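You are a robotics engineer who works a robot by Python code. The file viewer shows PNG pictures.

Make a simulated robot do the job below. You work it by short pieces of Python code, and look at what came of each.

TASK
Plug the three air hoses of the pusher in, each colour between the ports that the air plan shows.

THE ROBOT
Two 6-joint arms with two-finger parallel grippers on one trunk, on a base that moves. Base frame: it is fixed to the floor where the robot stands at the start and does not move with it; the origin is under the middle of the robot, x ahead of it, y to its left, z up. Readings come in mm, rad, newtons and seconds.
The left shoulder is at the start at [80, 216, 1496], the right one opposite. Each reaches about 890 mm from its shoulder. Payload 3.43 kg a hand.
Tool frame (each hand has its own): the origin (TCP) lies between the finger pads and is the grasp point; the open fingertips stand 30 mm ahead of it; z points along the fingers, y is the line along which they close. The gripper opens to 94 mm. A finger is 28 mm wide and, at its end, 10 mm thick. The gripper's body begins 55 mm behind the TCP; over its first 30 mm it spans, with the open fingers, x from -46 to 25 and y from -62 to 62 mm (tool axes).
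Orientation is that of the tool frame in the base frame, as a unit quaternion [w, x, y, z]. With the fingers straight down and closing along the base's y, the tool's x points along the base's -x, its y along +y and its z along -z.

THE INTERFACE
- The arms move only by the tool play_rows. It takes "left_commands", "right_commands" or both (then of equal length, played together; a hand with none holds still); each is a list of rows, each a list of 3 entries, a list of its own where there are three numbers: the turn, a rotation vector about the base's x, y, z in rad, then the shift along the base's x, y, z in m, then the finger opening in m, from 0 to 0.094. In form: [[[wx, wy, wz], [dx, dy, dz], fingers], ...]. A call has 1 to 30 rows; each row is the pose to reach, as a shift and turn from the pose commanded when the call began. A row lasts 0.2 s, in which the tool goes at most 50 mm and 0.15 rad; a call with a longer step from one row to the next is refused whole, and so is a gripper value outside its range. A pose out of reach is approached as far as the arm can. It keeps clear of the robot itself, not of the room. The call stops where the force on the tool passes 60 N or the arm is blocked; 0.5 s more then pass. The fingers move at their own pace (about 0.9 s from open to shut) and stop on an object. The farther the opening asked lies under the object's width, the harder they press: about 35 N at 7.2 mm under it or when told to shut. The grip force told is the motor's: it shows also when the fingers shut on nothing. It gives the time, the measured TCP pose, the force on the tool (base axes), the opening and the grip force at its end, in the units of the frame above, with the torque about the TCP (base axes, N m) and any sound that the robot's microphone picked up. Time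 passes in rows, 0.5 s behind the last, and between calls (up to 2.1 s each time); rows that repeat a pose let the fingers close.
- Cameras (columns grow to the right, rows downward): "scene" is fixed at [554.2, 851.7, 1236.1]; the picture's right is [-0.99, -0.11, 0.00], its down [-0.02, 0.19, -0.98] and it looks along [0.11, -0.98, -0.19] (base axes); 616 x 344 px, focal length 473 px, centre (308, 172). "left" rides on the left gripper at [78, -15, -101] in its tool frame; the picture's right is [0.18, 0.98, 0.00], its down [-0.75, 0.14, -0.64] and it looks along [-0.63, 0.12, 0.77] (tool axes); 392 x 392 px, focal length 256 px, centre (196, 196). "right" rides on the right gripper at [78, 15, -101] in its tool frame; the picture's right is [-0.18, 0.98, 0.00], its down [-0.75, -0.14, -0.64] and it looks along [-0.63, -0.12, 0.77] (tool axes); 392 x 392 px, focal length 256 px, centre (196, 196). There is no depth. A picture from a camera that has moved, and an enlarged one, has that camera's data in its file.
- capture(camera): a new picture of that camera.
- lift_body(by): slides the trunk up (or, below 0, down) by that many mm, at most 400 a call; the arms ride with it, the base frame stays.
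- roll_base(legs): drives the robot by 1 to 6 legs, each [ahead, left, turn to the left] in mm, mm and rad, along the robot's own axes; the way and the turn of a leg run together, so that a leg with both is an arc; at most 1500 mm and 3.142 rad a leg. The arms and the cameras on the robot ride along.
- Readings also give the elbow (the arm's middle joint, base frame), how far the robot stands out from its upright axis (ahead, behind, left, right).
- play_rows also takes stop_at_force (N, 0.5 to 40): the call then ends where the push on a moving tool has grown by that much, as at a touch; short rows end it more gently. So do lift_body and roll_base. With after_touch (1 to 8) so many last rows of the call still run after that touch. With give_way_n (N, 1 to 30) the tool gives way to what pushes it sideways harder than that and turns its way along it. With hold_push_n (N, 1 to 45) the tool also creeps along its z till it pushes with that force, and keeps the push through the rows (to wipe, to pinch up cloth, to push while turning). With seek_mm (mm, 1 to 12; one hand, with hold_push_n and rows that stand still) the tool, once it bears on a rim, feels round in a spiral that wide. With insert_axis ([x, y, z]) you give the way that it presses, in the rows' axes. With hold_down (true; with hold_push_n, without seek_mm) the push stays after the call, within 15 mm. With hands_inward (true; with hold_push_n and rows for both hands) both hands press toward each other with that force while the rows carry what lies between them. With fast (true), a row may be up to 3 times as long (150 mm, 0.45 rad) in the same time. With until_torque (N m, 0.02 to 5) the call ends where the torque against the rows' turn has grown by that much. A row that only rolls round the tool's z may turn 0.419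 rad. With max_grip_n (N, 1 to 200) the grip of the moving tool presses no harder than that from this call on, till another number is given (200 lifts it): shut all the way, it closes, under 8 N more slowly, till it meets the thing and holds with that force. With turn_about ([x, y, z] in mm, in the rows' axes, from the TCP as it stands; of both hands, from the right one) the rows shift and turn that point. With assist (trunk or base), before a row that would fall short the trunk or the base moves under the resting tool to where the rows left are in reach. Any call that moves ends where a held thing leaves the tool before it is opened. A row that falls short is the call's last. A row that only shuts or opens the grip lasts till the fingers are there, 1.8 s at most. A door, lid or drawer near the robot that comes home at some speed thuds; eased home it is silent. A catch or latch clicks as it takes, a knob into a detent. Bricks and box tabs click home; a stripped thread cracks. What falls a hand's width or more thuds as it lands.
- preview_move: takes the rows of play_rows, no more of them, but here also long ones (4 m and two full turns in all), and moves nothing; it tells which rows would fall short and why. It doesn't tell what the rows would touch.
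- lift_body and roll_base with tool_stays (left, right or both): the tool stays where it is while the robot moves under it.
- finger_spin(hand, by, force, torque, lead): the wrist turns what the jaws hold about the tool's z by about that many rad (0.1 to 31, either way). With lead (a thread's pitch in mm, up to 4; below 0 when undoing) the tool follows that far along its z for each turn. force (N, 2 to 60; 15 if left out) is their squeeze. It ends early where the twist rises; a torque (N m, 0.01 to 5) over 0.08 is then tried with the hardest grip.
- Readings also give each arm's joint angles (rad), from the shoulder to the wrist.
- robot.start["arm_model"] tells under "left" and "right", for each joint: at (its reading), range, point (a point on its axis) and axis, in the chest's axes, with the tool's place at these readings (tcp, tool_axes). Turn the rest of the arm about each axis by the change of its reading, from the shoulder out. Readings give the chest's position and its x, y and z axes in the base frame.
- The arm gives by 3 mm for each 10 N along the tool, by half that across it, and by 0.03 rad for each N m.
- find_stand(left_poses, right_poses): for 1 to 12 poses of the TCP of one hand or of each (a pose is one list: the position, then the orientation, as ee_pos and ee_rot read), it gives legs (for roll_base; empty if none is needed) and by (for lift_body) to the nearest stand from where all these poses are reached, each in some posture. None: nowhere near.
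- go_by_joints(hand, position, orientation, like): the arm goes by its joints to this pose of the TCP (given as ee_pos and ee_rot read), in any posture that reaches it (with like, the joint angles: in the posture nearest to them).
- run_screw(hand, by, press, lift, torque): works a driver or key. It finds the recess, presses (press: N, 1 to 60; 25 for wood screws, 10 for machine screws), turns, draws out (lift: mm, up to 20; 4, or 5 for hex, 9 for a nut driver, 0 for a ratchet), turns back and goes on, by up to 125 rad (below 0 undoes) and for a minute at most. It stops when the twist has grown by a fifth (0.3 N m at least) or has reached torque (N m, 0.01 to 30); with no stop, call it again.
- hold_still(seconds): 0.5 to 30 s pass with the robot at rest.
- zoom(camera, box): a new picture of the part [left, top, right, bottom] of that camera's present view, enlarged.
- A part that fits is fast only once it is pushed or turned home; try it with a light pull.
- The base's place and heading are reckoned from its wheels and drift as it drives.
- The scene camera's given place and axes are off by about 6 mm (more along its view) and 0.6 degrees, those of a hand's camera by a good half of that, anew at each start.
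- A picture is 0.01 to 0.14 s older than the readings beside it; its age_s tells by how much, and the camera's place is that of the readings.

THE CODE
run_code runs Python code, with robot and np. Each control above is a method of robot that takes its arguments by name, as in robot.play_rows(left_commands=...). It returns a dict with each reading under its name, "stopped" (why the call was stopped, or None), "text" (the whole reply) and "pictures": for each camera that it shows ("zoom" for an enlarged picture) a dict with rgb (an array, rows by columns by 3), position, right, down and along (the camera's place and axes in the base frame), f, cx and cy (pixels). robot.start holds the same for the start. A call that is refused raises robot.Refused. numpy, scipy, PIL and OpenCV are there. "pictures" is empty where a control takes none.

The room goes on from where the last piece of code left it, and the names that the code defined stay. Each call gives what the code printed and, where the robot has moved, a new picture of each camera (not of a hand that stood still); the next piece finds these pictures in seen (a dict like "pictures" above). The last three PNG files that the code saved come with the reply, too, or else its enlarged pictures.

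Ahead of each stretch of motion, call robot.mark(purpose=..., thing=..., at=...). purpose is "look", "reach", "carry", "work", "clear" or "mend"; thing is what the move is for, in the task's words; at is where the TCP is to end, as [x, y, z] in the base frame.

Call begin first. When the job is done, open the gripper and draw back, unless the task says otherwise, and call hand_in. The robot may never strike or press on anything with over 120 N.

Request:
begin()

```text
The code runs in /workdir/runs/start0.
clock: 0.0
left_ee_pos: [530.1, -38.1, 1093.4]
left_ee_rot: [-0.001, 0.0, 1.0, -0.001]
left_force: [0.5, 0.3, -0.3]
left_moment: [0.01, -0.02, -0.02]
left_width: 94.0
left_gripper_force: 0.1
left_joint angles: [-0.511, 0.522, 0.0, 1.482, 0.0, -2.002, 0.511]
left_elbow: [265.5, 111.7, 1201.1]
right_ee_pos: [312.1, -339.2, 998.5]
right_ee_rot: [0.0, 0.0, 1.0, 0.0]
right_force: [-0.8, 0.3, -0.3]
right_moment: [0.01, -0.04, -0.01]
right_width: 94.0
right_gripper_force: 0.1
right_joint angles: [0.489, -0.237, 0.0, 2.145, 0.0, -1.909, -0.489]
right_elbow: [36.8, -194.5, 1137.3]
trunk travel left (down, up): [-827.0, 13.0]
robot x, y, heading: [2.2, -1.4, -0.001]
stands out: [584.0, 332.0, 311.0, 401.0]
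chest position: [1.1, 0.1, 1496.0]
chest axes: [[1.0, 0.0, -0.0002], [0.0, 1.0, 0.0001], [0.0002, -0.0001, 1.0]]
at 0 s; pictures: scene, right, left
```

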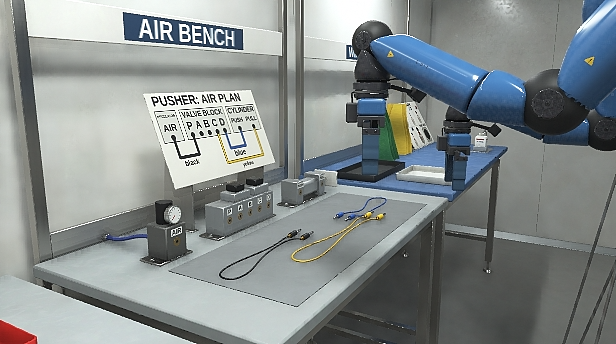

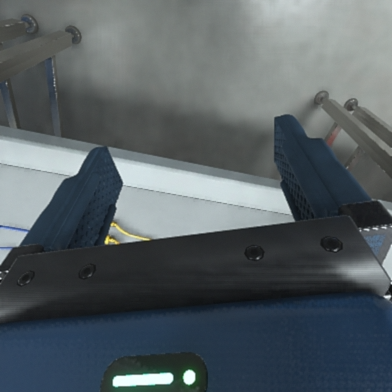

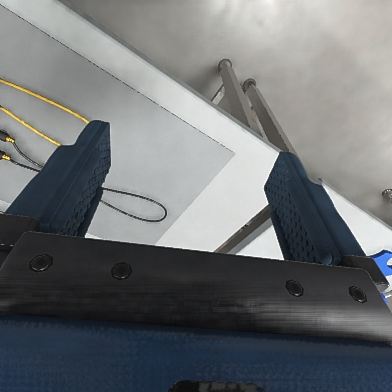

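```python
import numpy as np, cv2
from PIL import Image
print(robot.start.keys())
for k,v in robot.start['pictures'].items():
    print(k,{a:b for a,b in v.items() if a!='rgb'})
print(robot.start['arm_model'])
def Z(cam,box,name):
    r=robot.zoom(camera=cam,box=box)
    p=r['pictures']['zoom']
    Image.fromarray(p['rgb']).save(name)
    print(name,p['rgb'].shape,{a:b for a,b in p.items() if a!='rgb'})
    return p
z1=Z('scene',[135,80,295,200],'z1.png')
z2=Z('scene',[130,160,290,280],'z2.png')
z3=Z('scene',[260,160,420,280],'z3.png')
```

```text
dict_keys(['stopped', 'text', 'clock', 'left_ee_pos', 'left_ee_rot', 'left_force', 'left_moment', 'left_width', 'left_gripper_force', 'left_joint angles', 'left_elbow', 'right_ee_pos', 'right_ee_rot', 'right_force', 'right_moment', 'right_width', 'right_gripper_force', 'right_joint angles', 'right_elbow', 'trunk travel left (down, up)', 'robot x, y, heading', 'stands out', 'chest position', 'chest axes', 'pictures', 'arm_model'])
scene {'position': array([ 554.2,  851.7, 1236.1]), 'right': array([-0.9939, -0.1099,  0.    ]), 'down': array([-0.0206,  0.1866, -0.9822]), 'along': array([ 0.1079, -0.9763, -0.1877]), 'f': 472.6, 'cx': 308.0, 'cy': 172.0, 'age_s': 0.015}
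right {'position': array([ 233.9, -323.4, 1099.6]), 'right': array([ 0.184 ,  0.9829, -0.001 ]), 'down': array([ 0.7537, -0.1404,  0.642 ]), 'along': array([ 0.631 , -0.1189, -0.7666]), 'f': 256.0, 'cx': 196.0, 'cy': 196.0, 'age_s': 0.047}
left {'position': array([ 452.9,  -51.1, 1193.6]), 'right': array([-1.849e-01,  9.828e-01,  3.000e-04]), 'down': array([0.7533, 0.1415, 0.6423]), 'along': array([ 0.6311,  0.119 , -0.7665]), 'f': 256.0, 'cx': 196.0, 'cy': 196.0, 'age_s': 0.019}
{'left': {'at': [-0.51173, 0.52116, 0.0, 1.48144, 0.0, -2.00259, 0.51173], 'range': [[-1.8675, 1.8675], [-1.15192, 2.16421], [0.0, 0.0], [0.03491, 2.56563], [-2.86234, 2.86234], [-2.00713, 2.00713], [-3.00197, 3.00197]], 'point': [[79.7, 215.7, 102.1], [79.7, 215.7, 0.2], [126.9, 189.2, -94.1], [265.1, 111.7, -295.7], [359.1, 58.9, -286.7], [530.0, -37.1, -196.3], [530.1, -37.1, -266.3]], 'axis': [[-0.0002, 0.0001, 1.0], [-0.4897, -0.8719, 0.0], [0.0, 0.0, 0.0], [-0.4897, -0.8719, 0.0], [-0.7918, 0.4447, -0.4186], [-0.4896, -0.8719, -0.0001], [-0.0002, 0.0, 1.0]], 'slides': [False, False, False, False, False, False, False], 'tcp': [530.1, -37.2, -401.3], 'tool_axes': [[-1.0, 0.0, -0.0002], [0.0, 1.0, 0.0], [0.0002, 0.0, -1.0]]}, 'right': {'at': [0.48782, -0.23702, 0.0, 2.14571, 0.0, -1.90852, -0.48799], 'range': [[-1.8675, 1.8675], [-1.15192, 2.16421], [0.0, 0.0], [0.03491, 2.56563], [-2.86234, 2.86234], [-2.00713, 2.00713], [-3.00197, 3.00197]], 'point': [[79.7, -215.5, 102.1], [79.7, -215.5, 0.2], [57.2, -203.6, -105.5], [36.4, -192.5, -360.8], [131.9, -243.2, -362.0], [311.9, -338.7, -290.4], [311.9, -338.7, -360.4]], 'axis': [[0.0002, -0.0001, -1.0], [-0.4688, -0.8833, 0.0], [0.0, 0.0, 0.0], [-0.4688, -0.8833, 0.0], [0.8333, -0.4423, 0.3316], [-0.4688, -0.8833, 0.0001], [0.0002, -0.0001, -1.0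]], 'slides': [False, False, False, False, False, False, False], 'tcp': [311.9, -338.7, -495.4], 'tool_axes': [[-1.0, 0.0, -0.0002], [0.0, 1.0, -0.0001], [0.0002, -0.0001, -1.0]]}}
z1.png (344, 616, 3) {'position': array([ 554.2,  851.7, 1236.1]), 'right': array([-0.9939, -0.1099,  0.    ]), 'down': array([-0.0206,  0.1866, -0.9822]), 'along': array([ 0.1079, -0.9763, -0.1877]), 'f': 1354.7, 'cx': 574.6, 'cy': 263.7, 'age_s': 0.015}
z2.png (344, 616, 3) {'position': array([ 554.2,  851.7, 1236.1]), 'right': array([-0.9939, -0.1099,  0.    ]), 'down': array([-0.0206,  0.1866, -0.9822]), 'along': array([ 0.1079, -0.9763, -0.1877]), 'f': 1354.7, 'cx': 588.9, 'cy': 34.4, 'age_s': 0.015}
z3.png (344, 616, 3) {'position': array([ 554.2,  851.7, 1236.1]), 'right': array([-0.9939, -0.1099,  0.    ]), 'down': array([-0.0206,  0.1866, -0.9822]), 'along': array([ 0.1079, -0.9763, -0.1877]), 'f': 1354.7, 'cx': 216.3, 'cy': 34.4, 'age_s': 0.015}
at 0 s; pictures: z1.png, z2.png, z3.png
```

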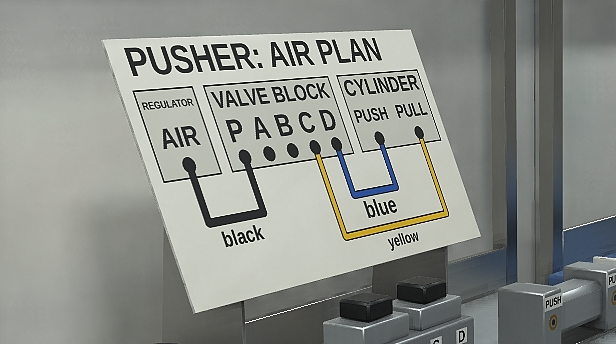

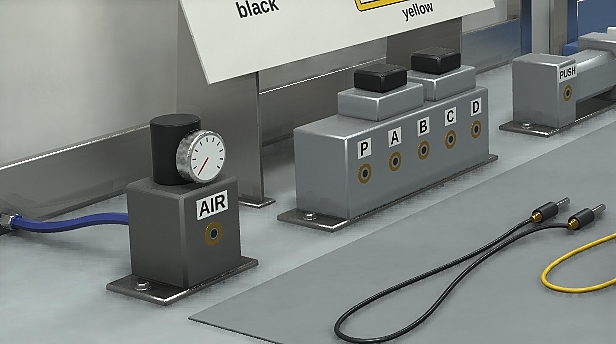

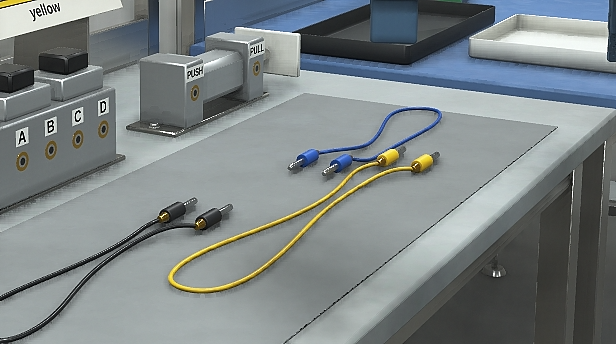

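```python
z4=Z('scene',[270,215,335,255],'z4.png')
z5=Z('scene',[325,195,395,235],'z5.png')
z6=Z('scene',[200,175,340,245],'z6.png')
```

```text
z4.png (344, 616, 3) {'position': array([ 554.2,  851.7, 1236.1]), 'right': array([-0.9939, -0.1099,  0.    ]), 'down': array([-0.0206,  0.1866, -0.9822]), 'along': array([ 0.1079, -0.9763, -0.1877]), 'f': 4064.1, 'cx': 355.3, 'cy': -369.8, 'age_s': 0.015}
z5.png (344, 616, 3) {'position': array([ 554.2,  851.7, 1236.1]), 'right': array([-0.9939, -0.1099,  0.    ]), 'down': array([-0.0206,  0.1866, -0.9822]), 'along': array([ 0.1079, -0.9763, -0.1877]), 'f': 4064.1, 'cx': -139.2, 'cy': -197.8, 'age_s': 0.015}
z6.png (344, 616, 3) {'position': array([ 554.2,  851.7, 1236.1]), 'right': array([-0.9939, -0.1099,  0.    ]), 'down': array([-0.0206,  0.1866, -0.9822]), 'along': array([ 0.1079, -0.9763, -0.1877]), 'f': 2079.3, 'cx': 475.2, 'cy': 4.8, 'age_s': 0.015}
at 0 s; pictures: z4.png, z5.png, z6.png
```

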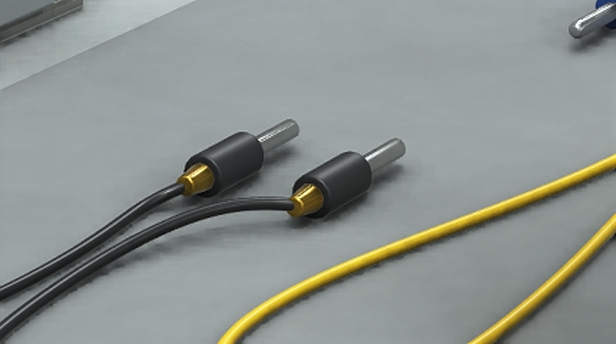

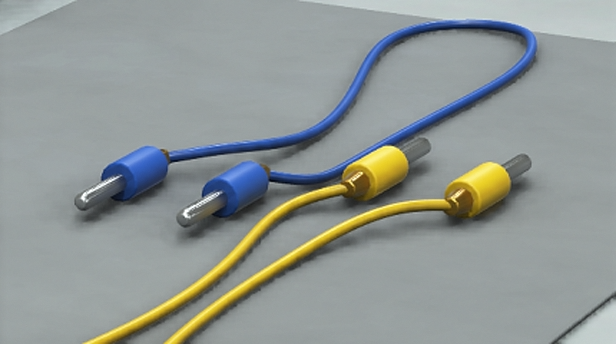

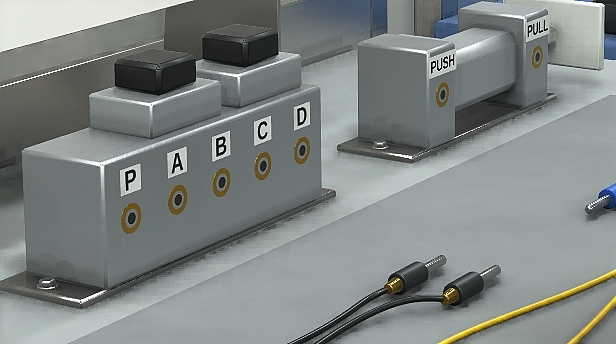

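```python
l1=Z('left',[0,60,196,256],'l1.png')
l2=Z('left',[0,110,70,180],'l2.png')
r1=Z('right',[0,140,196,336],'r1.png')
```

```text
l1.png (392, 392, 3) {'position': array([ 452.9,  -51.1, 1193.6]), 'right': array([-1.849e-01,  9.828e-01,  3.000e-04]), 'down': array([0.7533, 0.1415, 0.6423]), 'along': array([ 0.6311,  0.119 , -0.7665]), 'f': 512.0, 'cx': 392.0, 'cy': 272.0, 'age_s': 0.019}
l2.png (392, 392, 3) {'position': array([ 452.9,  -51.1, 1193.6]), 'right': array([-1.849e-01,  9.828e-01,  3.000e-04]), 'down': array([0.7533, 0.1415, 0.6423]), 'along': array([ 0.6311,  0.119 , -0.7665]), 'f': 1433.5, 'cx': 1097.6, 'cy': 481.6, 'age_s': 0.019}
r1.png (392, 392, 3) {'position': array([ 233.9, -323.4, 1099.6]), 'right': array([ 0.184 ,  0.9829, -0.001 ]), 'down': array([ 0.7537, -0.1404,  0.642 ]), 'along': array([ 0.631 , -0.1189, -0.7666]), 'f': 512.0, 'cx': 392.0, 'cy': 112.0, 'age_s': 0.047}
at 0 s; pictures: l1.png, l2.png, r1.png
```

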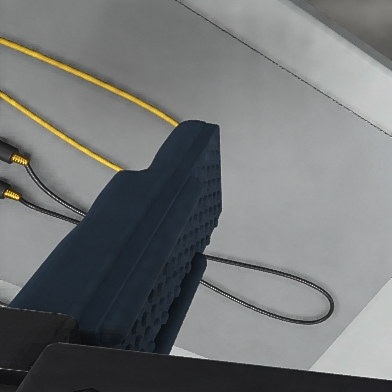

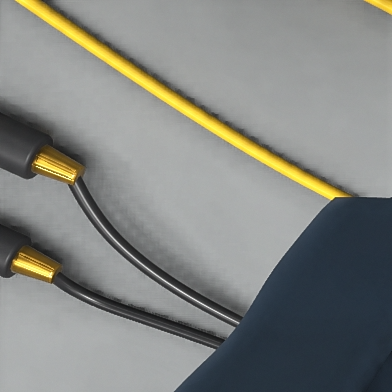

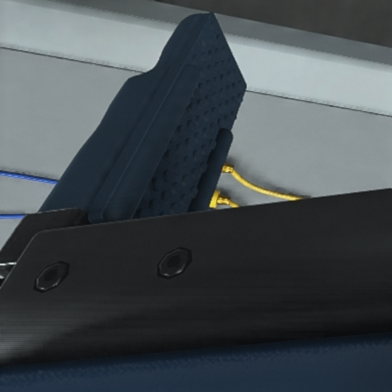

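```python
def ray(p,u,v):
    d=np.array(p['along'])+np.array(p['right'])*(u-p['cx'])/p['f']+np.array(p['down'])*(v-p['cy'])/p['f']
    return np.array(p['position'],float),d/np.linalg.norm(d)
def tri(*obs):
    A=np.zeros((3,3));b=np.zeros(3);rs=[]
    for p,u,v in obs:
        o,d=ray(p,u,v);M=np.eye(3)-np.outer(d,d);A+=M;b+=M@o;rs.append((o,M))
    x=np.linalg.solve(A,b)
    return x,[round(float(np.linalg.norm(M@(x-o))),2) for o,M in rs]
def onz(p,u,v,z):
    o,d=ray(p,u,v);return o+d*(z-o[2])/d[2]
def onplane(p,u,v,p0,n):
    o,d=ray(p,u,v);return o+d*(np.dot(np.array(p0)-o,n))/np.dot(d,n)
def proj(p,X):
    X=np.array(X,float)-np.array(p['position']);z=X@np.array(p['along'])
    return np.array([p['cx']+p['f']*(X@np.array(p['right']))/z,p['cy']+p['f']*(X@np.array(p['down']))/z])
np.set_printoptions(precision=3,suppress=True)
S=robot.start['pictures']['scene'];L0=robot.start['pictures']['left'];R0=robot.start['pictures']['right']
print('black near tail',tri((z4,293,205),(l2,78,174)))
print('black far tail',tri((z4,183,187),(l2,55,272)))
print('mat corner',tri((S,297,306),(L0,235,152)))
print('yellow tail near',tri((z5,447,204),(r1,229,171)))
print('yellow tail far',tri((z5,346,188),(r1,224,201)))
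```

```text
black near tail (array([ 695.285, -293.585,  838.252]), [5.28, 5.28])
black far tail (array([ 731.034, -309.538,  836.965]), [5.23, 5.23])
mat corner (array([657.595,  51.031, 827.595]), [6.26, 6.26])
yellow tail near (array([ 497.19 , -500.913,  834.062]), [7.83, 7.83])
yellow tail far (array([ 531.541, -519.797,  832.64 ]), [8.15, 8.15])
at 0 s; pictures: none, as the robot has not moved
```

```python
for zt in (825,832):
  print('z',zt)
  for n,(p,u,v) in dict(matFL=(S,297,306),matFR=(z3,557,127),matBR=(z3,303,94),matBL=(z2,189,317),tabFR=(S,447,199),tabFL=(S,297,337),tabBL=(S,34,266),
     regFL=(z2,165,305),regFR=(z2,258,266),valFL=(z2,333,233),valFR=(z2,498,160),cylFL=(z6,410,165),cylFR=(z6,556,101)).items():
    print(n,onz(p,u,v,zt))
  for n,(p,u,v) in dict(bk1tail=(z4,293,205),bk1tip=(z4,402,146),bk2tail=(z4,183,187),bk2tip=(z4,296,126),bl1tail=(z5,170,156),bl1tip=(z5,78,203),bl2tail=(z5,270,172),bl2tip=(z5,180,220),y1tail=(z5,447,204),y1tip=(z5,529,161),y2tail=(z5,346,188),y2tip=(z5,428,143)).items():
    print(n,onz(p,u,v,zt+8))
print(onz(L0,235,152,828),onz(L0,40,0,828),onz(L0,155,243,828))
```

```text
z 825
matFL [664.598  39.683 825.   ]
matFR [ 322.759 -747.261  825.   ]
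matBR [ 631.439 -884.345  825.   ]
matBL [969.91  -95.889 825.   ]
tabFR [ 241.255 -830.988  825.   ]
tabFL [650.147 147.76  825.   ]
tabBL [1284.018  -87.854  825.   ]
regFL [ 998.383 -117.05   825.   ]
regFR [ 955.51 -209.01  825.  ]
valFL [ 916.882 -298.697  825.   ]
valFR [ 808.856 -551.685  825.   ]
cylFL [ 768.79  -644.387  825.   ]
cylFR [ 674.677 -862.12   825.   ]
bk1tail [ 702.575 -318.57   833.   ]
bk1tip [ 675.333 -379.292  833.   ]
bk2tail [ 738.341 -331.681  833.   ]
bk2tip [ 711.35  -396.087  833.   ]
bl1tail [ 599.186 -577.148  833.   ]
bl1tip [ 628.924 -513.532  833.   ]
bl2tail [ 562.861 -560.072  833.   ]
bl2tip [ 592.908 -496.863  833.   ]
y1tail [ 501.131 -526.431  833.   ]
y1tip [ 469.984 -584.779  833.   ]
y2tail [ 535.957 -542.535  833.   ]
y2tip [ 505.631 -605.075  833.   ]
z 832
matFL [662.719  53.51  832.   ]
matFR [ 326.7   -720.035  832.   ]
matBR [ 630.124 -854.785  832.   ]
matBL [962.832 -79.754 832.   ]
tabFR [ 246.584 -802.336  832.   ]
tabFL [648.513 159.747 832.   ]
tabBL [1271.591  -71.856  832.   ]
regFL [ 990.82  -100.554  832.   ]
regFR [ 948.677 -190.948  832.   ]
valFL [ 910.706 -279.109  832.   ]
valFR [ 804.52  -527.789  832.   ]
cylFL [ 765.136 -618.912  832.   ]
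cylFR [ 672.626 -832.938  832.   ]
bk1tail [ 699.998 -298.248  840.   ]
bk1tip [ 673.23  -357.916  840.   ]
bk2tail [ 735.143 -311.131  840.   ]
bk2tip [ 708.621 -374.419  840.   ]
bl1tail [ 598.405 -552.335  840.   ]
bl1tip [ 627.627 -489.824  840.   ]
bl2tail [ 562.711 -535.556  840.   ]
bl2tip [ 592.236 -473.445  840.   ]
y1tail [ 502.053 -502.499  840.   ]
y1tip [ 471.446 -559.834  840.   ]
y2tail [ 536.274 -518.324  840.   ]
y2tip [ 506.474 -579.777  840.   ]
[650.307  50.803 828.   ] [ 501.425 -221.991  828.   ] [903.267 -58.102 828.   ]
at 0 s; pictures: none, as the robot has not moved
```

```python
th=np.radians(-23.4)
U=np.array([np.cos(th),np.sin(th),0]);V=np.array([-np.sin(th),np.cos(th),0]);W=np.array([0,0,1.])
B=np.stack([U,V,W],1)
def b(x): return B.T@np.array(x)
def w(x): return B@np.array(x,float)
for n,(p,u,v) in dict(valbodyFL=(z6,107,289),valbodyFR=(z6,321,194),regFL=(z2,186,286),regFR=(z2,240,261),cylFL=(z6,428,149),cylFR=(z6,546,97)).items():
    print(n,b(onz(p,u,v,834)))
uf=955
for n,(p,u,v) in dict(AIR=(z2,213,233),P=(z6,131,218),A=(z6,177,199),Bp=(z6,221,182),C=(z6,263,166),D=(z6,302,150),PUSH=(z6,442,94),PULL=(z6,537,57),valtopL=(z6,105,165),valtopR=(z6,320,88),regtop=(z2,184,197),gauge=(z2,205,156),gaugetop=(z2,203,131),cyltop=(z6,428,52)).items():
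    print(n,b(onplane(p,u,v,w([uf,0,0]),U)))
# plan lower edge: assume it is parallel to V
for uu in (980,1000,1020,1040,1060):
    print(uu,b(onplane(z1,195,313,w([uu,0,0]),U)),b(onplane(z1,482,238,w([uu,0,0]),U)))
from scipy.spatial.transform import Rotation as Rot
def q2R(q): return Rot.from_quat([q[1],q[2],q[3],q[0]]).as_matrix()
def R2q(R):
    q=Rot.from_matrix(R).as_quat();return [float(q[3]),float(q[0]),float(q[1]),float(q[2])]
f1=Z('left',[0,110,130,240],'f1.png')
f2=Z('left',[250,140,380,270],'f2.png')
u1=Z('scene',[280,190,616,344],'u1.png')
```

```text
valbodyFL [954.52   73.642 834.   ]
valbodyFR [ 957.968 -161.51   834.   ]
regFL [961.046 267.91  834.   ]
regFR [964.175 204.116 834.   ]
cylFL [ 956.326 -303.803  834.   ]
cylFR [ 958.153 -498.47   834.   ]
AIR [955.    241.718 871.657]
P [955.     48.569 871.692]
A [955.      3.307 872.273]
Bp [955.    -42.615 872.087]
C [955.    -89.102 871.743]
D [ 955.    -134.826  872.206]
PUSH [ 955.    -322.576  872.987]
PULL [ 955.    -476.085  872.781]
valtopL [955.     70.978 910.267]
valtopR [ 955.    -157.777  910.998]
regtop [955.    270.191 909.956]
gauge [955.    245.775 937.354]
gaugetop [955.    246.435 958.134]
cyltop [ 955.    -302.221  909.413]
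980 [980.    212.61  987.171] [ 980.    -213.48   986.267]
1000 [1000.     193.116  981.021] [1000.    -243.5    980.095]
1020 [1020.     173.622  974.872] [1020.    -273.519  973.924]
1040 [1040.     154.128  968.723] [1040.    -303.539  967.752]
1060 [1060.     134.634  962.574] [1060.    -333.558  961.581]
f1.png (392, 392, 3) {'position': array([ 452.9,  -51.1, 1193.6]), 'right': array([-0.185,  0.983,  0.   ]), 'down': array([0.753, 0.141, 0.642]), 'along': array([ 0.631,  0.119, -0.766]), 'f': 771.9, 'cx': 591.0, 'cy': 259.3, 'age_s': 0.019}
f2.png (392, 392, 3) {'position': array([ 452.9,  -51.1, 1193.6]), 'right': array([-0.185,  0.983,  0.   ]), 'down': array([0.753, 0.141, 0.642]), 'along': array([ 0.631,  0.119, -0.766]), 'f': 771.9, 'cx': -162.8, 'cy': 168.9, 'age_s': 0.019}
u1.png (344, 616, 3) {'position': array([ 554.2,  851.7, 1236.1]), 'right': array([-0.994, -0.11 ,  0.   ]), 'down': array([-0.021,  0.187, -0.982]), 'along': array([ 0.108, -0.976, -0.188]), 'f': 866.4, 'cx': 51.3, 'cy': 28.7, 'age_s': 0.015}
at 0 s; pictures: f1.png, f2.png, u1.png
```

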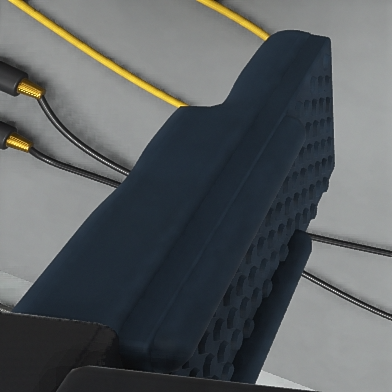

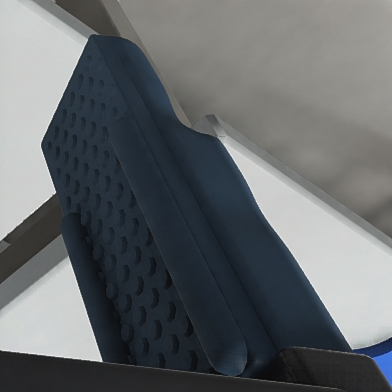

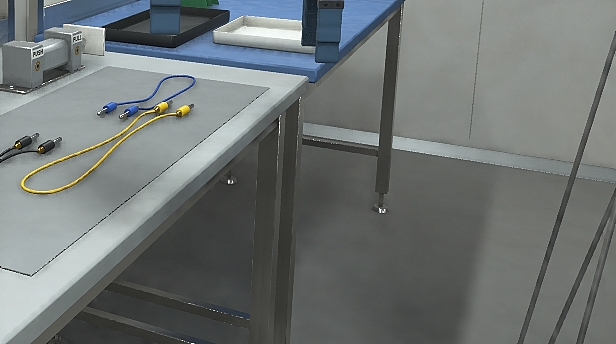

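```python
u2=Z('scene',[456,60,616,344],'u2.png')
u3=Z('scene',[140,190,200,270],'u3.png')
Rl=q2R(robot.start['left_ee_rot']);pl=np.array(robot.start['left_ee_pos'])
for n,(p,u,v,y) in dict(a=(f1,330,38,-47),b=(f1,335,166,-47),c=(f2,92,36,47),d=(f2,42,146,47),e=(f2,104,360,47),f=(f2,205,370,47),g=(f1,255,378,-47)).items():
    X=onplane(p,u,v,pl+Rl@np.array([0,y,0]),Rl[:,1]);print(n,Rl.T@(X-pl))
u4=Z('scene',[335,10,515,200],'u4.png')
```

```text
u2.png (344, 616, 3) {'position': array([ 554.2,  851.7, 1236.1]), 'right': array([-0.994, -0.11 ,  0.   ]), 'down': array([-0.021,  0.187, -0.982]), 'along': array([ 0.108, -0.976, -0.188]), 'f': 572.4, 'cx': 242.9, 'cy': 135.7, 'age_s': 0.015}
u3.png (344, 616, 3) {'position': array([ 554.2,  851.7, 1236.1]), 'right': array([-0.994, -0.11 ,  0.   ]), 'down': array([-0.021,  0.187, -0.982]), 'along': array([ 0.108, -0.976, -0.188]), 'f': 2032.0, 'cx': 901.4, 'cy': -77.4, 'age_s': 0.015}
a [ 13.074 -47.     27.452]
b [-14.267 -47.     28.193]
c [14.151 47.    25.195]
d [-12.193  47.     25.066]
e [-14.419  47.    -26.446]
f [  6.12   47.    -42.616]
g [-20.643 -47.    -21.138]
u4.png (344, 616, 3) {'position': array([ 554.2,  851.7, 1236.1]), 'right': array([-0.994, -0.11 ,  0.   ]), 'down': array([-0.021,  0.187, -0.982]), 'along': array([ 0.108, -0.976, -0.188]), 'f': 855.6, 'cx': 96.2, 'cy': 293.3, 'age_s': 0.015}
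at 0 s; pictures: u2.png, u3.png, u4.png
```

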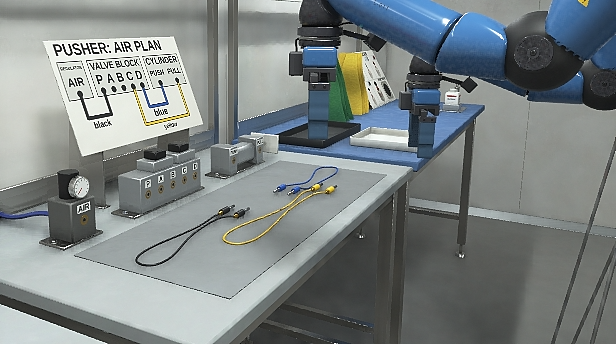

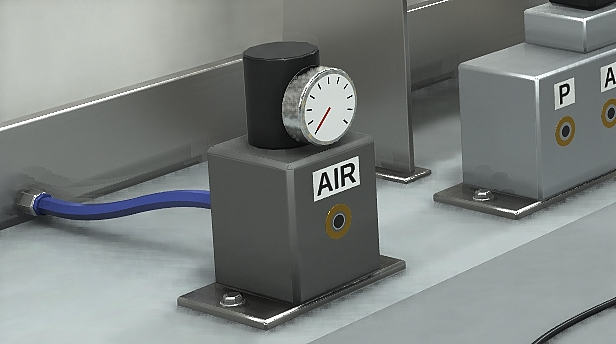

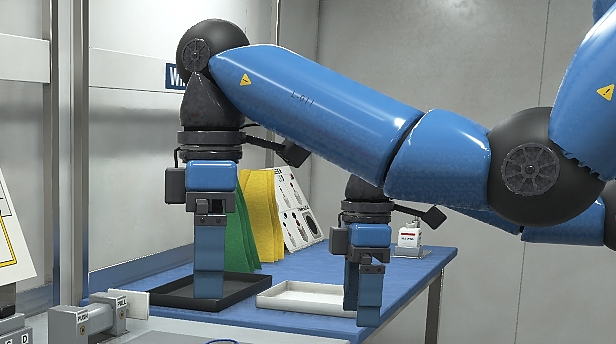

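```python
from scipy.optimize import least_squares
AM=robot.start['arm_model']
def fk(h,q):
    m=AM[h];R=np.eye(3);t=np.zeros(3);pts=[]
    for i in range(7):
        p=np.array(m['point'][i]);pts.append(R@p+t)
        a=np.array(m['axis'][i])
        if np.linalg.norm(a)<.5: continue
        Ri=Rot.from_rotvec(a/np.linalg.norm(a)*(q[i]-m['at'][i])).as_matrix()
        t=t+R@(p-Ri@p);R=R@Ri
    return R@np.array(m['tcp'])+t,R@np.array(m['tool_axes']).T,pts
idx=[0,1,3,4,5,6]
def ik(h,p,R,q0):
    m=AM[h];lo=np.array([m['range'][i][0] for i in idx]);hi=np.array([m['range'][i][1] for i in idx])
    def f(x):
        q=np.zeros(7);q[idx]=x;P,RR,_=fk(h,q)
        return np.r_[(P-p),200*Rot.from_matrix(RR@R.T).as_rotvec()]
    s=least_squares(f,np.clip(np.array(q0)[idx],lo+1e-4,hi-1e-4),bounds=(lo,hi))
    q=np.zeros(7);q[idx]=s.x
    return q,np.linalg.norm(s.fun)
def Rb(yaw,tilt):
    y=np.radians(yaw);t=np.radians(tilt);f=np.array([np.cos(y),np.sin(y),0])
    z=f*np.sin(t)-W*np.cos(t);x=-f*np.cos(t)-W*np.sin(t)
    return np.stack([x,np.cross(z,x),z],1)
poses=[('left',(798,-15,866),-90),('left',(798,15,950),-90),('left',(860,240,920),0),('left',(930,240,897),0),('left',(761,-15,866),-90),('left',(930,48,897),0),
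 ('right',(769,-245,866),90),('right',(769,-275,950),90),('right',(930,-322,897),0),('right',(731,-245,866),90),('right',(930,-135,897),0),
 ('left',(699,-285,866),-90),('left',(699,-255,950),-90),('left',(930,-89,897),0),('right',(662,-285,866),-90),('right',(662,-255,950),-90),('left',(662,-285,866),-90),('right',(930,-476,897),0),('left',(930,-476,897),0)]
for u0,v0,zs in ((230,-110,1400),(250,-110,1420),(200,-110,1360)):
    print(u0,v0,zs)
    for h,p,yaw in poses:
        q,e=ik(h,np.array(p)-np.array([u0,v0,zs]),Rb(yaw,25),[0,.5,0,1.2,0,-1.2,0])
        print('  ',h,p,yaw,q[idx].round(2),round(e,1),'elbow',(fk(h,q)[2][3]+[u0,v0,zs]).round(0))
```

```text
230 -110 1400
   left (798, -15, 866) -90 [-0.07  0.39  1.22  0.44 -1.57 -1.49] 0.0 elbow [ 480.   94. 1078.]
   left (798, 15, 950) -90 [-0.01  0.39  1.47  0.45 -1.83 -1.44] 0.0 elbow [ 483.  104. 1080.]
   left (860, 240, 920) 0 [ 0.28  0.37  1.42  0.12 -1.36 -0.28] 0.0 elbow [ 468.  152. 1075.]
   left (930, 240, 897) 0 [ 0.25  0.59  0.98  0.11 -1.15 -0.27] 0.0 elbow [ 535.  163. 1120.]
   left (761, -15, 866) -90 [-0.08  0.27  1.39  0.44 -1.62 -1.47] 0.0 elbow [ 442.   96. 1061.]
   left (930, 48, 897) 0 [-0.11  0.54  1.07 -0.05 -1.17  0.12] 0.0 elbow [ 527.   82. 1108.]
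   right (769, -245, 866) 90 [ 0.01  0.29  1.36  0.44 -1.65 -1.55] 0.0 elbow [ 450. -327. 1064.]
   right (769, -275, 950) 90 [ 0.08  0.32  1.58  0.46 -1.9  -1.5 ] 0.0 elbow [ 458. -337. 1067.]
   right (930, -322, 897) 0 [-0.01  0.53  1.09 -0.   -1.18  0.01] 0.0 elbow [ 525. -324. 1106.]
   right (731, -245, 866) 90 [ 0.01  0.18  1.51  0.44 -1.69 -1.53] 0.0 elbow [ 411. -327. 1050.]
   right (930, -135, 897) 0 [-0.34  0.66  0.86 -0.16 -1.11  0.38] 0.0 elbow [ 547. -241. 1137.]
   left (699, -285, 866) -90 [-0.66  0.4   1.19  0.35 -1.33 -0.95] 0.0 elbow [ 448.   -2. 1081.]
   left (699, -255, 950) -90 [-0.61  0.36  1.52  0.35 -1.62 -0.89] 0.0 elbow [ 443.   12. 1074.]
   left (930, -89, 897) 0 [-0.35  0.67  0.85 -0.16 -1.1   0.39] 0.0 elbow [ 548.   19. 1138.]
   right (662, -285, 866) -90 [-0.35  0.05  1.67 -0.43 -1.85  1.82] 0.0 elbow [ 361. -307. 1040.]
   right (662, -255, 950) -90 [-0.42  0.07  1.88 -0.47 -2.01  1.78] 20.7 elbow [ 367. -300. 1041.]
   left (662, -285, 866) -90 [-0.71  0.31  1.33  0.33 -1.36 -0.88] 0.0 elbow [ 420.   10. 1066.]
   right (930, -476, 897) 0 [ 0.27  0.61  0.95  0.13 -1.14 -0.3 ] 0.0 elbow [ 538. -390. 1124.]
   left (930, -476, 897) 0 [-0.8   1.03  0.22 -0.35 -0.65  0.95] 138.6 elbow [ 539. -132. 1246.]
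250 -110 1420
   left (798, -15, 866) -90 [-0.07  0.33  1.24  0.44 -1.54 -1.51] 0.0 elbow [ 481.   95. 1089.]
   left (798, 15, 950) -90 [-0.01  0.33  1.5   0.45 -1.8  -1.45] 0.0 elbow [ 482.  104. 1089.]
   left (860, 240, 920) 0 [ 0.29  0.31  1.44  0.13 -1.33 -0.3 ] 0.0 elbow [ 468.  148. 1086.]
   left (930, 240, 897) 0 [ 0.26  0.53  1.03  0.12 -1.13 -0.28] 0.0 elbow [ 537.  160. 1125.]
   left (761, -15, 866) -90 [-0.08  0.22  1.4   0.43 -1.58 -1.48] 0.0 elbow [ 443.   97. 1074.]
   left (930, 48, 897) 0 [-0.11  0.48  1.11 -0.05 -1.15  0.12] 0.0 elbow [ 527.   84. 1115.]
   right (769, -245, 866) 90 [ 0.01  0.24  1.37  0.44 -1.61 -1.57] 0.0 elbow [ 450. -327. 1076.]
   right (769, -275, 950) 90 [ 0.08  0.25  1.62  0.46 -1.87 -1.52] 0.0 elbow [ 456. -336. 1078.]
   right (930, -322, 897) 0 [-0.01  0.46  1.13 -0.   -1.16  0.01] 0.0 elbow [ 525. -324. 1113.]
   right (731, -245, 866) 90 [ 0.02  0.12  1.52  0.44 -1.64 -1.55] 0.0 elbow [ 412. -327. 1065.]
   right (930, -135, 897) 0 [-0.36  0.59  0.91 -0.17 -1.1   0.4 ] 0.0 elbow [ 549. -244. 1140.]
   left (699, -285, 866) -90 [-0.69  0.36  1.2   0.35 -1.28 -0.93] 0.0 elbow [ 454.    3. 1094.]
   left (699, -255, 950) -90 [-0.64  0.31  1.54  0.35 -1.57 -0.88] 0.0 elbow [ 446.   20. 1086.]
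   left (930, -89, 897) 0 [-0.36  0.6   0.9  -0.17 -1.1   0.41] 0.0 elbow [ 550.   22. 1142.]
   right (662, -285, 866) -90 [-0.37 -0.    1.67 -0.42 -1.81  1.86] 0.0 elbow [ 363. -313. 1058.]
   right (662, -255, 950) -90 [-0.44  0.02  1.89 -0.45 -2.01  1.83] 13.4 elbow [ 371. -306. 1059.]
   left (662, -285, 866) -90 [-0.74  0.27  1.33  0.33 -1.31 -0.87] 0.0 elbow [ 427.   17. 1081.]
   right (930, -476, 897) 0 [ 0.28  0.54  1.    0.13 -1.12 -0.32] 0.0 elbow [ 540. -387. 1129.]
   left (930, -476, 897) 0 [-0.82  1.01  0.22 -0.36 -0.64  0.98] 135.3 elbow [ 552. -133. 1257.]
200 -110 1360
   left (798, -15, 866) -90 [-0.07  0.48  1.2   0.44 -1.64 -1.47] 0.0 elbow [ 479.   93. 1056.]
   left (798, 15, 950) -90 [-0.01  0.5   1.42  0.46 -1.89 -1.41] 0.0 elbow [ 487.  104. 1061.]
   left (860, 240, 920) 0 [ 0.27  0.47  1.38  0.11 -1.43 -0.26] 0.0 elbow [ 469.  157. 1053.]
   left (930, 240, 897) 0 [ 0.23  0.7   0.92  0.11 -1.19 -0.25] 0.0 elbow [ 533.  166. 1106.]
   left (761, -15, 866) -90 [-0.07  0.36  1.38  0.44 -1.69 -1.43] 0.0 elbow [ 443.   94. 1035.]
   left (930, 48, 897) 0 [-0.1   0.64  1.01 -0.05 -1.22  0.11] 0.0 elbow [ 525.   81. 1092.]
   right (769, -245, 866) 90 [ 0.01  0.38  1.35  0.44 -1.72 -1.51] 0.0 elbow [ 450. -328. 1038.]
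   right (769, -275, 950) 90 [ 0.07  0.43  1.55  0.47 -1.96 -1.46] 0.0 elbow [ 463. -339. 1046.]
   right (930, -322, 897) 0 [-0.01  0.63  1.03 -0.   -1.23  0.01] 0.0 elbow [ 524. -324. 1090.]
   right (731, -245, 866) 90 [ 0.01  0.27  1.51  0.45 -1.77 -1.49] 0.0 elbow [ 413. -327. 1021.]
   right (930, -135, 897) 0 [-0.33  0.77  0.79 -0.15 -1.14  0.36] 0.0 elbow [ 543. -237. 1125.]
   left (699, -285, 866) -90 [-0.63  0.47  1.2   0.35 -1.42 -0.95] 0.0 elbow [ 440.  -11. 1055.]
   left (699, -255, 950) -90 [-0.58  0.46  1.5   0.36 -1.7  -0.9 ] 0.0 elbow [ 441.    0. 1051.]
   left (930, -89, 897) 0 [-0.33  0.77  0.78 -0.15 -1.14  0.37] 0.0 elbow [ 544.   15. 1127.]
   right (662, -285, 866) -90 [-0.32  0.14  1.69 -0.44 -1.94  1.75] 0.0 elbow [ 362. -298. 1006.]
   right (662, -255, 950) -90 [-0.39  0.14  1.89 -0.5  -2.01  1.71] 36.0 elbow [ 361. -292. 1007.]
   left (662, -285, 866) -90 [-0.67  0.38  1.35  0.34 -1.46 -0.89] 0.0 elbow [ 412.    0. 1037.]
   right (930, -476, 897) 0 [ 0.26  0.71  0.89  0.12 -1.18 -0.28] 0.0 elbow [ 536. -394. 1110.]
   left (930, -476, 897) 0 [-0.78  1.08  0.22 -0.33 -0.67  0.91] 141.6 elbow [ 520. -131. 1223.]
at 0 s; pictures: none, as the robot has not moved
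```

```python
tgt=w([290,-110,0]);x0,y0,h0=robot.start['robot x, y, heading']
d=tgt[:2]-[x0,y0];a=th-h0
M=np.array([[np.sin(a),-(1-np.cos(a))],[1-np.cos(a),np.sin(a)]])/a
leg=np.linalg.solve(M,d);print(leg,a)
robot.mark(purpose='reach',thing='black hose',at=w([818,-148,1093]).tolist())
r=robot.roll_base(legs=[[float(leg[0]),float(leg[1]),float(a)]])
print(r['text'])
```

```text
[ 260.948 -166.879] -0.40740704496667307
clock: 3.4
left_ee_pos: [698.8, -447.3, 1093.4]
left_ee_rot: [-0.001, 0.195, 0.981, 0.0]
left_force: [-0.1, 0.4, -0.6]
left_moment: [-0.02, -0.03, -0.01]
left_width: 94.0
left_gripper_force: 0.2
left_joint angles: [-0.511, 0.522, 0.0, 1.482, 0.0, -2.002, 0.511]
left_elbow: [509.4, -207.1, 1198.6]
right_ee_pos: [381.5, -641.5, 999.1]
right_ee_rot: [-0.001, 0.195, 0.981, 0.0]
right_force: [0.0, 0.3, -1.0]
right_moment: [0.0, -0.03, 0.03]
right_width: 94.0
right_gripper_force: 0.0
right_joint angles: [0.489, -0.237, 0.0, 2.147, 0.0, -1.909, -0.489]
right_elbow: [185.9, -402.7, 1135.0]
trunk travel left (down, up): [-827.0, 13.0]
robot x, y, heading: [222.5, -207.0, -0.39]
stands out: [584.0, 408.0, 376.0, 401.0]
chest position: [223.1, -210.2, 1494.8]
chest axes: [[0.9241, -0.382, -0.0009], [0.382, 0.9241, 0.0007], [0.0006, -0.001, 1.0]]
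at 3 s; pictures: scene, right, left
```

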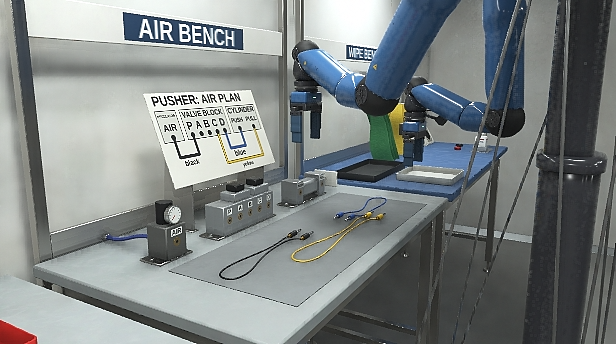

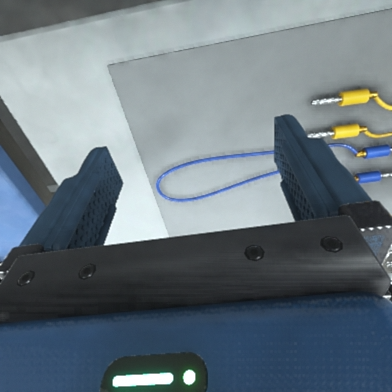

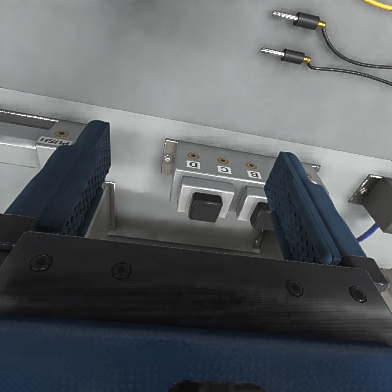

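```python
L1=seen['left'];R1=seen['right'];S1=seen['scene']
a1=Z('left',[250,0,330,80],'a1.png')
a2=Z('left',[160,125,270,235],'a2.png')
a3=Z('right',[292,85,392,185],'a3.png')
```

```text
a1.png (392, 392, 3) {'position': array([ 621.7, -431.2, 1194.6]), 'right': array([0.206, 0.979, 0.003]), 'down': array([ 0.75 , -0.16 ,  0.642]), 'along': array([ 0.628, -0.13 , -0.767]), 'f': 1254.3, 'cx': -264.6, 'cy': 960.4, 'age_s': 0.045}
a2.png (392, 392, 3) {'position': array([ 621.7, -431.2, 1194.6]), 'right': array([0.206, 0.979, 0.003]), 'down': array([ 0.75 , -0.16 ,  0.642]), 'along': array([ 0.628, -0.13 , -0.767]), 'f': 912.2, 'cx': 128.3, 'cy': 253.0, 'age_s': 0.045}
a3.png (392, 392, 3) {'position': array([ 315.8, -598.3, 1099.6]), 'right': array([0.545, 0.839, 0.002]), 'down': array([ 0.643, -0.418,  0.642]), 'along': array([ 0.539, -0.349, -0.767]), 'f': 1003.5, 'cx': -376.3, 'cy': 435.1, 'age_s': 0.04}
at 3 s; pictures: a1.png, a2.png, a3.png
```

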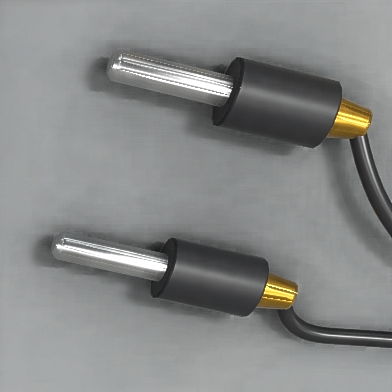

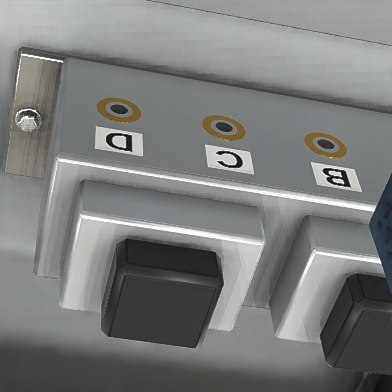

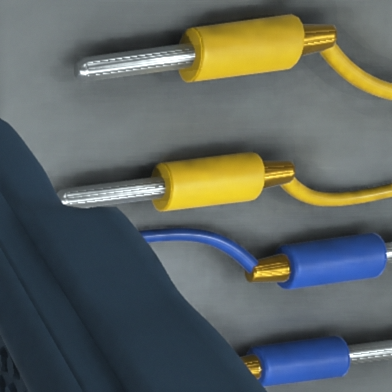

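```python
def tb(*o):
    x,e=tri(*o);return b(x).round(1),e
print('bk near tail',tb((l2,79,173),(a1,369,122)))
print('bk far tail',tb((l2,56,270),(a1,296,295)))
print('y near tail',tb((r1,227,170),(a3,335,37)))
print('y far tail',tb((r1,222,200),(a3,293,171)))
print('with scene')
print('bk near tail',tb((z4,293,205),(a1,369,122)),'tip',tb((z4,402,146),(a1,108,67)))
print('bk far tail',tb((z4,183,187),(a1,296,295)),'tip',tb((z4,296,126),(a1,52,246)))
print('D',tb((z6,302,150),(a2,119,110)),'C',tb((z6,263,166),(a2,224,128)),'B',tb((z6,221,182),(a2,326,145)),'PUSH',tb((z6,442,94),(L1,62,134)))
for z in (836,840):
  for n,(p,u,v) in dict(n_tip=(a1,108,67),n_bf=(a1,228,91),n_br=(a1,336,114),n_tail=(a1,369,122),n_s1=(a1,290,66),n_s2=(a1,275,138),f_tip=(a1,52,246),f_bf=(a1,163,268),f_br=(a1,264,288),f_tail=(a1,296,295),f_s1=(a1,220,247),f_s2=(a1,207,308),pin1=(a1,170,63),pin2=(a1,165,94),
      y_tip=(a3,75,69),y_bf=(a3,188,55),y_br=(a3,301,41),y_tail=(a3,335,37),y2_tip=(a3,57,198),y2_bf=(a3,159,187),y2_br=(a3,262,175),y2_tail=(a3,293,171),b_tail=(a3,248,272),b_br=(a3,286,267),b_bf=(a3,384,254),b2_br=(a3,254,368),b2_bf=(a3,346,355)).items():
    print(z,n,b(onz(p,u,v,z)).round(1))
print('mat edge',b(onz(L1,0,90,830)),b(onz(L1,392,173,830)),b(onz(R1,108,66,830)),b(onz(R1,392,8,830)),b(onz(R1,169,236,830)))
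```

```text
bk near tail (array([748.8,   7. , 837.5]), [0.82, 0.82])
bk far tail (array([786.3,   7.4, 837.7]), [1.22, 1.22])
y near tail (array([ 640.9, -260.8,  838.3]), [2.37, 2.37])
y far tail (array([ 676. , -263.5,  839.5]), [3.19, 3.19])
with scene
bk near tail (array([753.3,   8.4, 841.5]), [4.57, 4.57]) tip (array([754.3, -57. , 841.6]), [3.07, 3.07])
bk far tail (array([790.9,   9.7, 840.7]), [4.67, 4.67]) tip (array([791.7, -56.4, 841.9]), [3.51, 3.51])
D (array([ 934.1, -111.7,  877.8]), [4.75, 4.75]) C (array([934.6, -67.6, 876.9]), [4.86, 4.86]) B (array([935. , -23.2, 876.4]), [5.39, 5.39]) PUSH (array([ 932.2, -290.3,  881.1]), [3.36, 3.36])
836 n_tip [751.7 -57.  836. ]
836 n_bf [750.4 -27.5 836. ]
836 n_br [749.5  -0.2 836. ]
836 n_tail [749.4   8.4 836. ]
836 n_s1 [743.  -15.4 836. ]
836 n_s2 [756.8 -12.2 836. ]
836 f_tip [789.3 -56.6 836. ]
836 f_bf [788.4 -27.1 836. ]
836 f_br [787.5   0.3 836. ]
836 f_tail [787.3   9.2 836. ]
836 f_s1 [781.1 -14.9 836. ]
836 f_s2 [794.8 -12.  836. ]
836 pin1 [748.1 -43.1 836. ]
836 pin2 [753.9 -41.8 836. ]
836 y_tip [ 641.3 -322.3  836. ]
836 y_bf [ 642.5 -293.7  836. ]
836 y_br [ 643.6 -265.7  836. ]
836 y_tail [ 644.  -257.3  836. ]
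836 y2_tip [ 678.6 -323.1  836. ]
836 y2_bf [ 680.  -294.8  836. ]
836 y2_br [ 681.  -266.8  836. ]
836 y2_tail [ 681.2 -258.5  836. ]
836 b_tail [ 713.4 -263.6  836. ]
836 b_br [ 713.5 -252.7  836. ]
836 b_bf [ 713.7 -225.   836. ]
836 b2_br [ 751.4 -253.5  836. ]
836 b2_bf [ 750.9 -225.5  836. ]
840 n_tip [751.6 -58.1 840. ]
840 n_bf [750.3 -28.8 840. ]
840 n_br [749.4  -1.8 840. ]
840 n_tail [749.3   6.6 840. ]
840 n_s1 [743.  -16.9 840. ]
840 n_s2 [756.7 -13.7 840. ]
840 f_tip [788.8 -57.7 840. ]
840 f_bf [787.8 -28.4 840. ]
840 f_br [787.   -1.3 840. ]
840 f_tail [786.8   7.4 840. ]
840 f_s1 [780.6 -16.4 840. ]
840 f_s2 [794.2 -13.6 840. ]
840 pin1 [748.  -44.3 840. ]
840 pin2 [753.8 -43.  840. ]
840 y_tip [ 639.6 -323.9  840. ]
840 y_bf [ 640.8 -295.7  840. ]
840 y_br [ 641.9 -268.1  840. ]
840 y_tail [ 642.3 -259.8  840. ]
840 y2_tip [ 676.3 -324.6  840. ]
840 y2_bf [ 677.7 -296.8  840. ]
840 y2_br [ 678.7 -269.2  840. ]
840 y2_tail [ 678.9 -261.   840. ]
840 b_tail [ 710.6 -266.   840. ]
840 b_br [ 710.7 -255.3  840. ]
840 b_bf [ 710.9 -228.   840. ]
840 b2_br [ 748.  -256.1  840. ]
840 b2_bf [ 747.5 -228.6  840. ]
mat edge [ 907.371 -389.51   830.   ] [922.71  235.188 830.   ] [ 574.735 -517.232  830.   ] [ 572.244 -261.601  830.   ] [ 824.038 -516.686  830.   ]
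at 3 s; pictures: none, as the robot has not moved
```

```python
from scipy.spatial.transform import Slerp
from scipy.interpolate import CubicSpline, PchipInterpolator
ST=dict(r)
def upd(r):
    global ST
    for k,v in r.items():
        if k not in('pictures',): ST[k]=v
    return r
def pose(h): return np.array(ST[h+'_ee_pos'],float),q2R(ST[h+'_ee_rot'])
def RW(yaw,tilt): return B@Rb(yaw,tilt)
GR={'left':0.094,'right':0.094}
def path(h,wps,n=None,grip=None,vmax=42.,wmax=.135,gspan=(0,1)):
    """wps: list of (world pos, world R); smooth path from the present pose."""
    p0,R0=pose(h)
    P=[p0]+[np.array(p,float) for p,_ in wps]
    Rs=[R0]+[R for _,R in wps]
    rv=[Rot.from_matrix(R@R0.T).as_rotvec() for R in Rs]
    seg=[max(np.linalg.norm(P[i+1]-P[i])/vmax,Rot.from_matrix(Rs[i+1]@Rs[i].T).magnitude()/wmax,1e-3) for i in range(len(P)-1)]
    s=np.r_[0,np.cumsum(seg)];T=s[-1]
    fp=PchipInterpolator(s/T,np.array(P)-p0);fr=PchipInterpolator(s/T,np.array(rv))
    def prof(t,a=.25):
        v=1/(1-a)
        return np.where(t<a,v*t*t/(2*a),np.where(t>1-a,1-v*(1-t)**2/(2*a),v*(t-a/2)))
    N=n or max(2,int(np.ceil(T*1.34)))
    while True:
        t=np.arange(1,N+1)/N;x=np.clip(prof(t),0,1)
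        dp=fp(x);dr=fr(x)
        st=np.linalg.norm(np.diff(np.vstack([np.zeros(3),dp]),axis=0),axis=1).max()
        rr=Rot.from_rotvec(np.vstack([np.zeros(3),dr]));sa=(rr[1:]*rr[:-1].inv()).magnitude().max()
        if st<49 and sa<.148: break
        N+=1
    g0=GR[h];g1=g0 if grip is None else grip
    gt=np.clip((t-gspan[0])/max(gspan[1]-gspan[0],1e-6),0,1)
    return [[dr[i].tolist(),(dp[i]/1000).tolist(),float(g0+(g1-g0)*gt[i])] for i in range(N)]
def show(r,hs=('left','right')):
    print('stopped:',r['stopped'],'clock',r['clock'])
    for h in hs:
        p,R=pose(h);Rr=B.T@R
        yaw=np.degrees(np.arctan2(-Rr[0,1],Rr[1,1]));tilt=np.degrees(np.arctan2(-Rr[2,0],-Rr[2,2]));roll=np.degrees(np.arcsin(Rr[2,1]))
        print(h,'b',b(p).round(1),'yaw %.1f tilt %.1f roll %.1f'%(yaw,tilt,roll),'F',b(ST[h+'_force']).round(1),'M',b(ST[h+'_moment']).round(2),'w',ST[h+'_width'],'g',ST[h+'_gripper_force'],'q',ST[h+'_joint angles'])
def play(left=None,right=None,**kw):
    a={}
    if left is not None and right is not None:
        n=max(len(left),len(right));left=left+[left[-1]]*(n-len(left));right=right+[right[-1]]*(n-len(right))
    if left is not None: a['left_commands']=left
    if right is not None: a['right_commands']=right
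    r=upd(robot.play_rows(**a,**kw))
    if left is not None: GR['left']=left[-1][2]
    if right is not None: GR['right']=right[-1][2]
    show(r,[h for h,x in(('left',left),('right',right)) if x is not None])
    ex=[l for l in r['text'].split('\n') if not any(l.startswith(k) for k in('left_','right_','clock','trunk','robot x','stands','chest'))]
    if ex: print('\n'.join(ex))
    return r
VIEWS={}
def keep(name,h,p):
    p=dict(p);p['hand']=h;p['pose']=pose(h);VIEWS[name]=p;return p
for nm,p in (('L1',L1),('a1',a1),('a2',a2)): keep(nm,'left',p)
for nm,p in (('R1',R1),('a3',a3)): keep(nm,'right',p)
TILT=18
Rg=RW(-88.5,TILT);pg=w([787.5,-1,864.5])
pre=pg-Rg[:,2]*55
rows=path('left',[(pre,Rg)],grip=.030)
print(len(rows));print(robot.preview_move(left_commands=rows)['text'])
robot.mark(purpose='reach',thing='black hose, far plug',at=pg.tolist())
r=play(left=rows)
```

```text
16
every row is in reach
stopped: None clock 7.0
left b [786.4  17.9 919.3] yaw -88.7 tilt 18.1 roll -0.1 F [0.  0.4 0.2] M [ 0.   -0.03 -0.01] w 30.0 g 0.1 q [-0.091, 0.19, 0.0, 1.391, 0.318, -1.553, -1.473]
left joints allow a turn about the tool's z of: [1.396, -4.363]
at 7 s; pictures: scene, left
```

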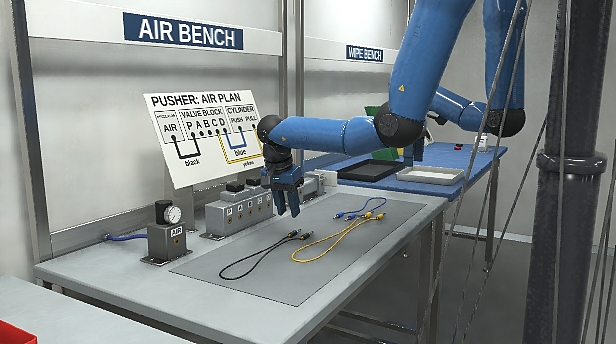

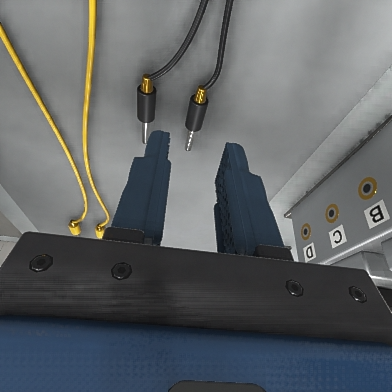

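```python
L2=keep('L2','left',seen['left'])
b1=keep('b1','left',Z('left',[130,68,220,158],'b1.png'))
b2=keep('b2','left',Z('left',[282,160,392,270],'b2.png'))
b3=keep('b3','left',Z('left',[130,120,260,250],'b3.png'))
```

```text
b1.png (392, 392, 3) {'position': array([ 756.2, -192. ,  988.9]), 'right': array([ 0.977, -0.206, -0.06 ]), 'down': array([-0.06 , -0.531,  0.845]), 'along': array([-0.206, -0.822, -0.531]), 'f': 1115.0, 'cx': 287.5, 'cy': 557.5, 'age_s': 0.015}
b2.png (392, 392, 3) {'position': array([ 756.2, -192. ,  988.9]), 'right': array([ 0.977, -0.206, -0.06 ]), 'down': array([-0.06 , -0.531,  0.845]), 'along': array([-0.206, -0.822, -0.531]), 'f': 912.2, 'cx': -306.5, 'cy': 128.3, 'age_s': 0.015}
b3.png (392, 392, 3) {'position': array([ 756.2, -192. ,  988.9]), 'right': array([ 0.977, -0.206, -0.06 ]), 'down': array([-0.06 , -0.531,  0.845]), 'along': array([-0.206, -0.822, -0.531]), 'f': 771.9, 'cx': 199.0, 'cy': 229.2, 'age_s': 0.015}
at 7 s; pictures: b1.png, b2.png, b3.png
```

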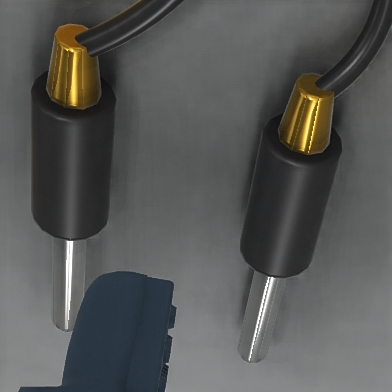

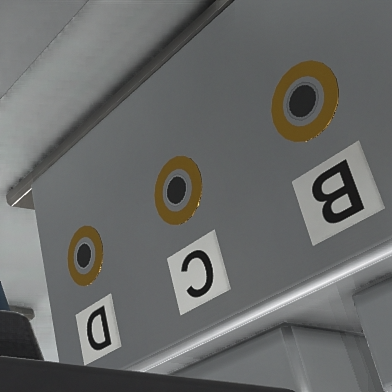

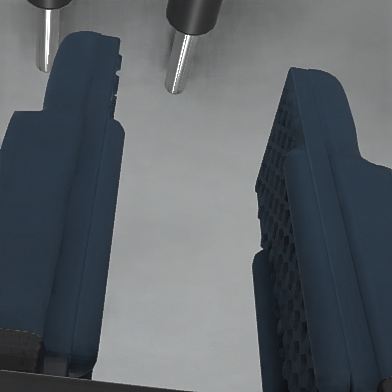

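```python
s1=Z('scene',[245,150,325,250],'s1.png')
b4=keep('b4','left',Z('left',[60,200,120,260],'b4.png'))
```

```text
s1.png (344, 616, 3) {'position': array([ 554.2,  851.7, 1236.1]), 'right': array([-0.994, -0.11 ,  0.   ]), 'down': array([-0.021,  0.187, -0.982]), 'along': array([ 0.108, -0.976, -0.188]), 'f': 1625.6, 'cx': 387.1, 'cy': 75.7, 'age_s': 0.045}
b4.png (392, 392, 3) {'position': array([ 756.2, -192. ,  988.9]), 'right': array([ 0.977, -0.206, -0.06 ]), 'down': array([-0.06 , -0.531,  0.845]), 'along': array([-0.206, -0.822, -0.531]), 'f': 1672.4, 'cx': 888.5, 'cy': -26.1, 'age_s': 0.015}
at 7 s; pictures: s1.png, b4.png
```

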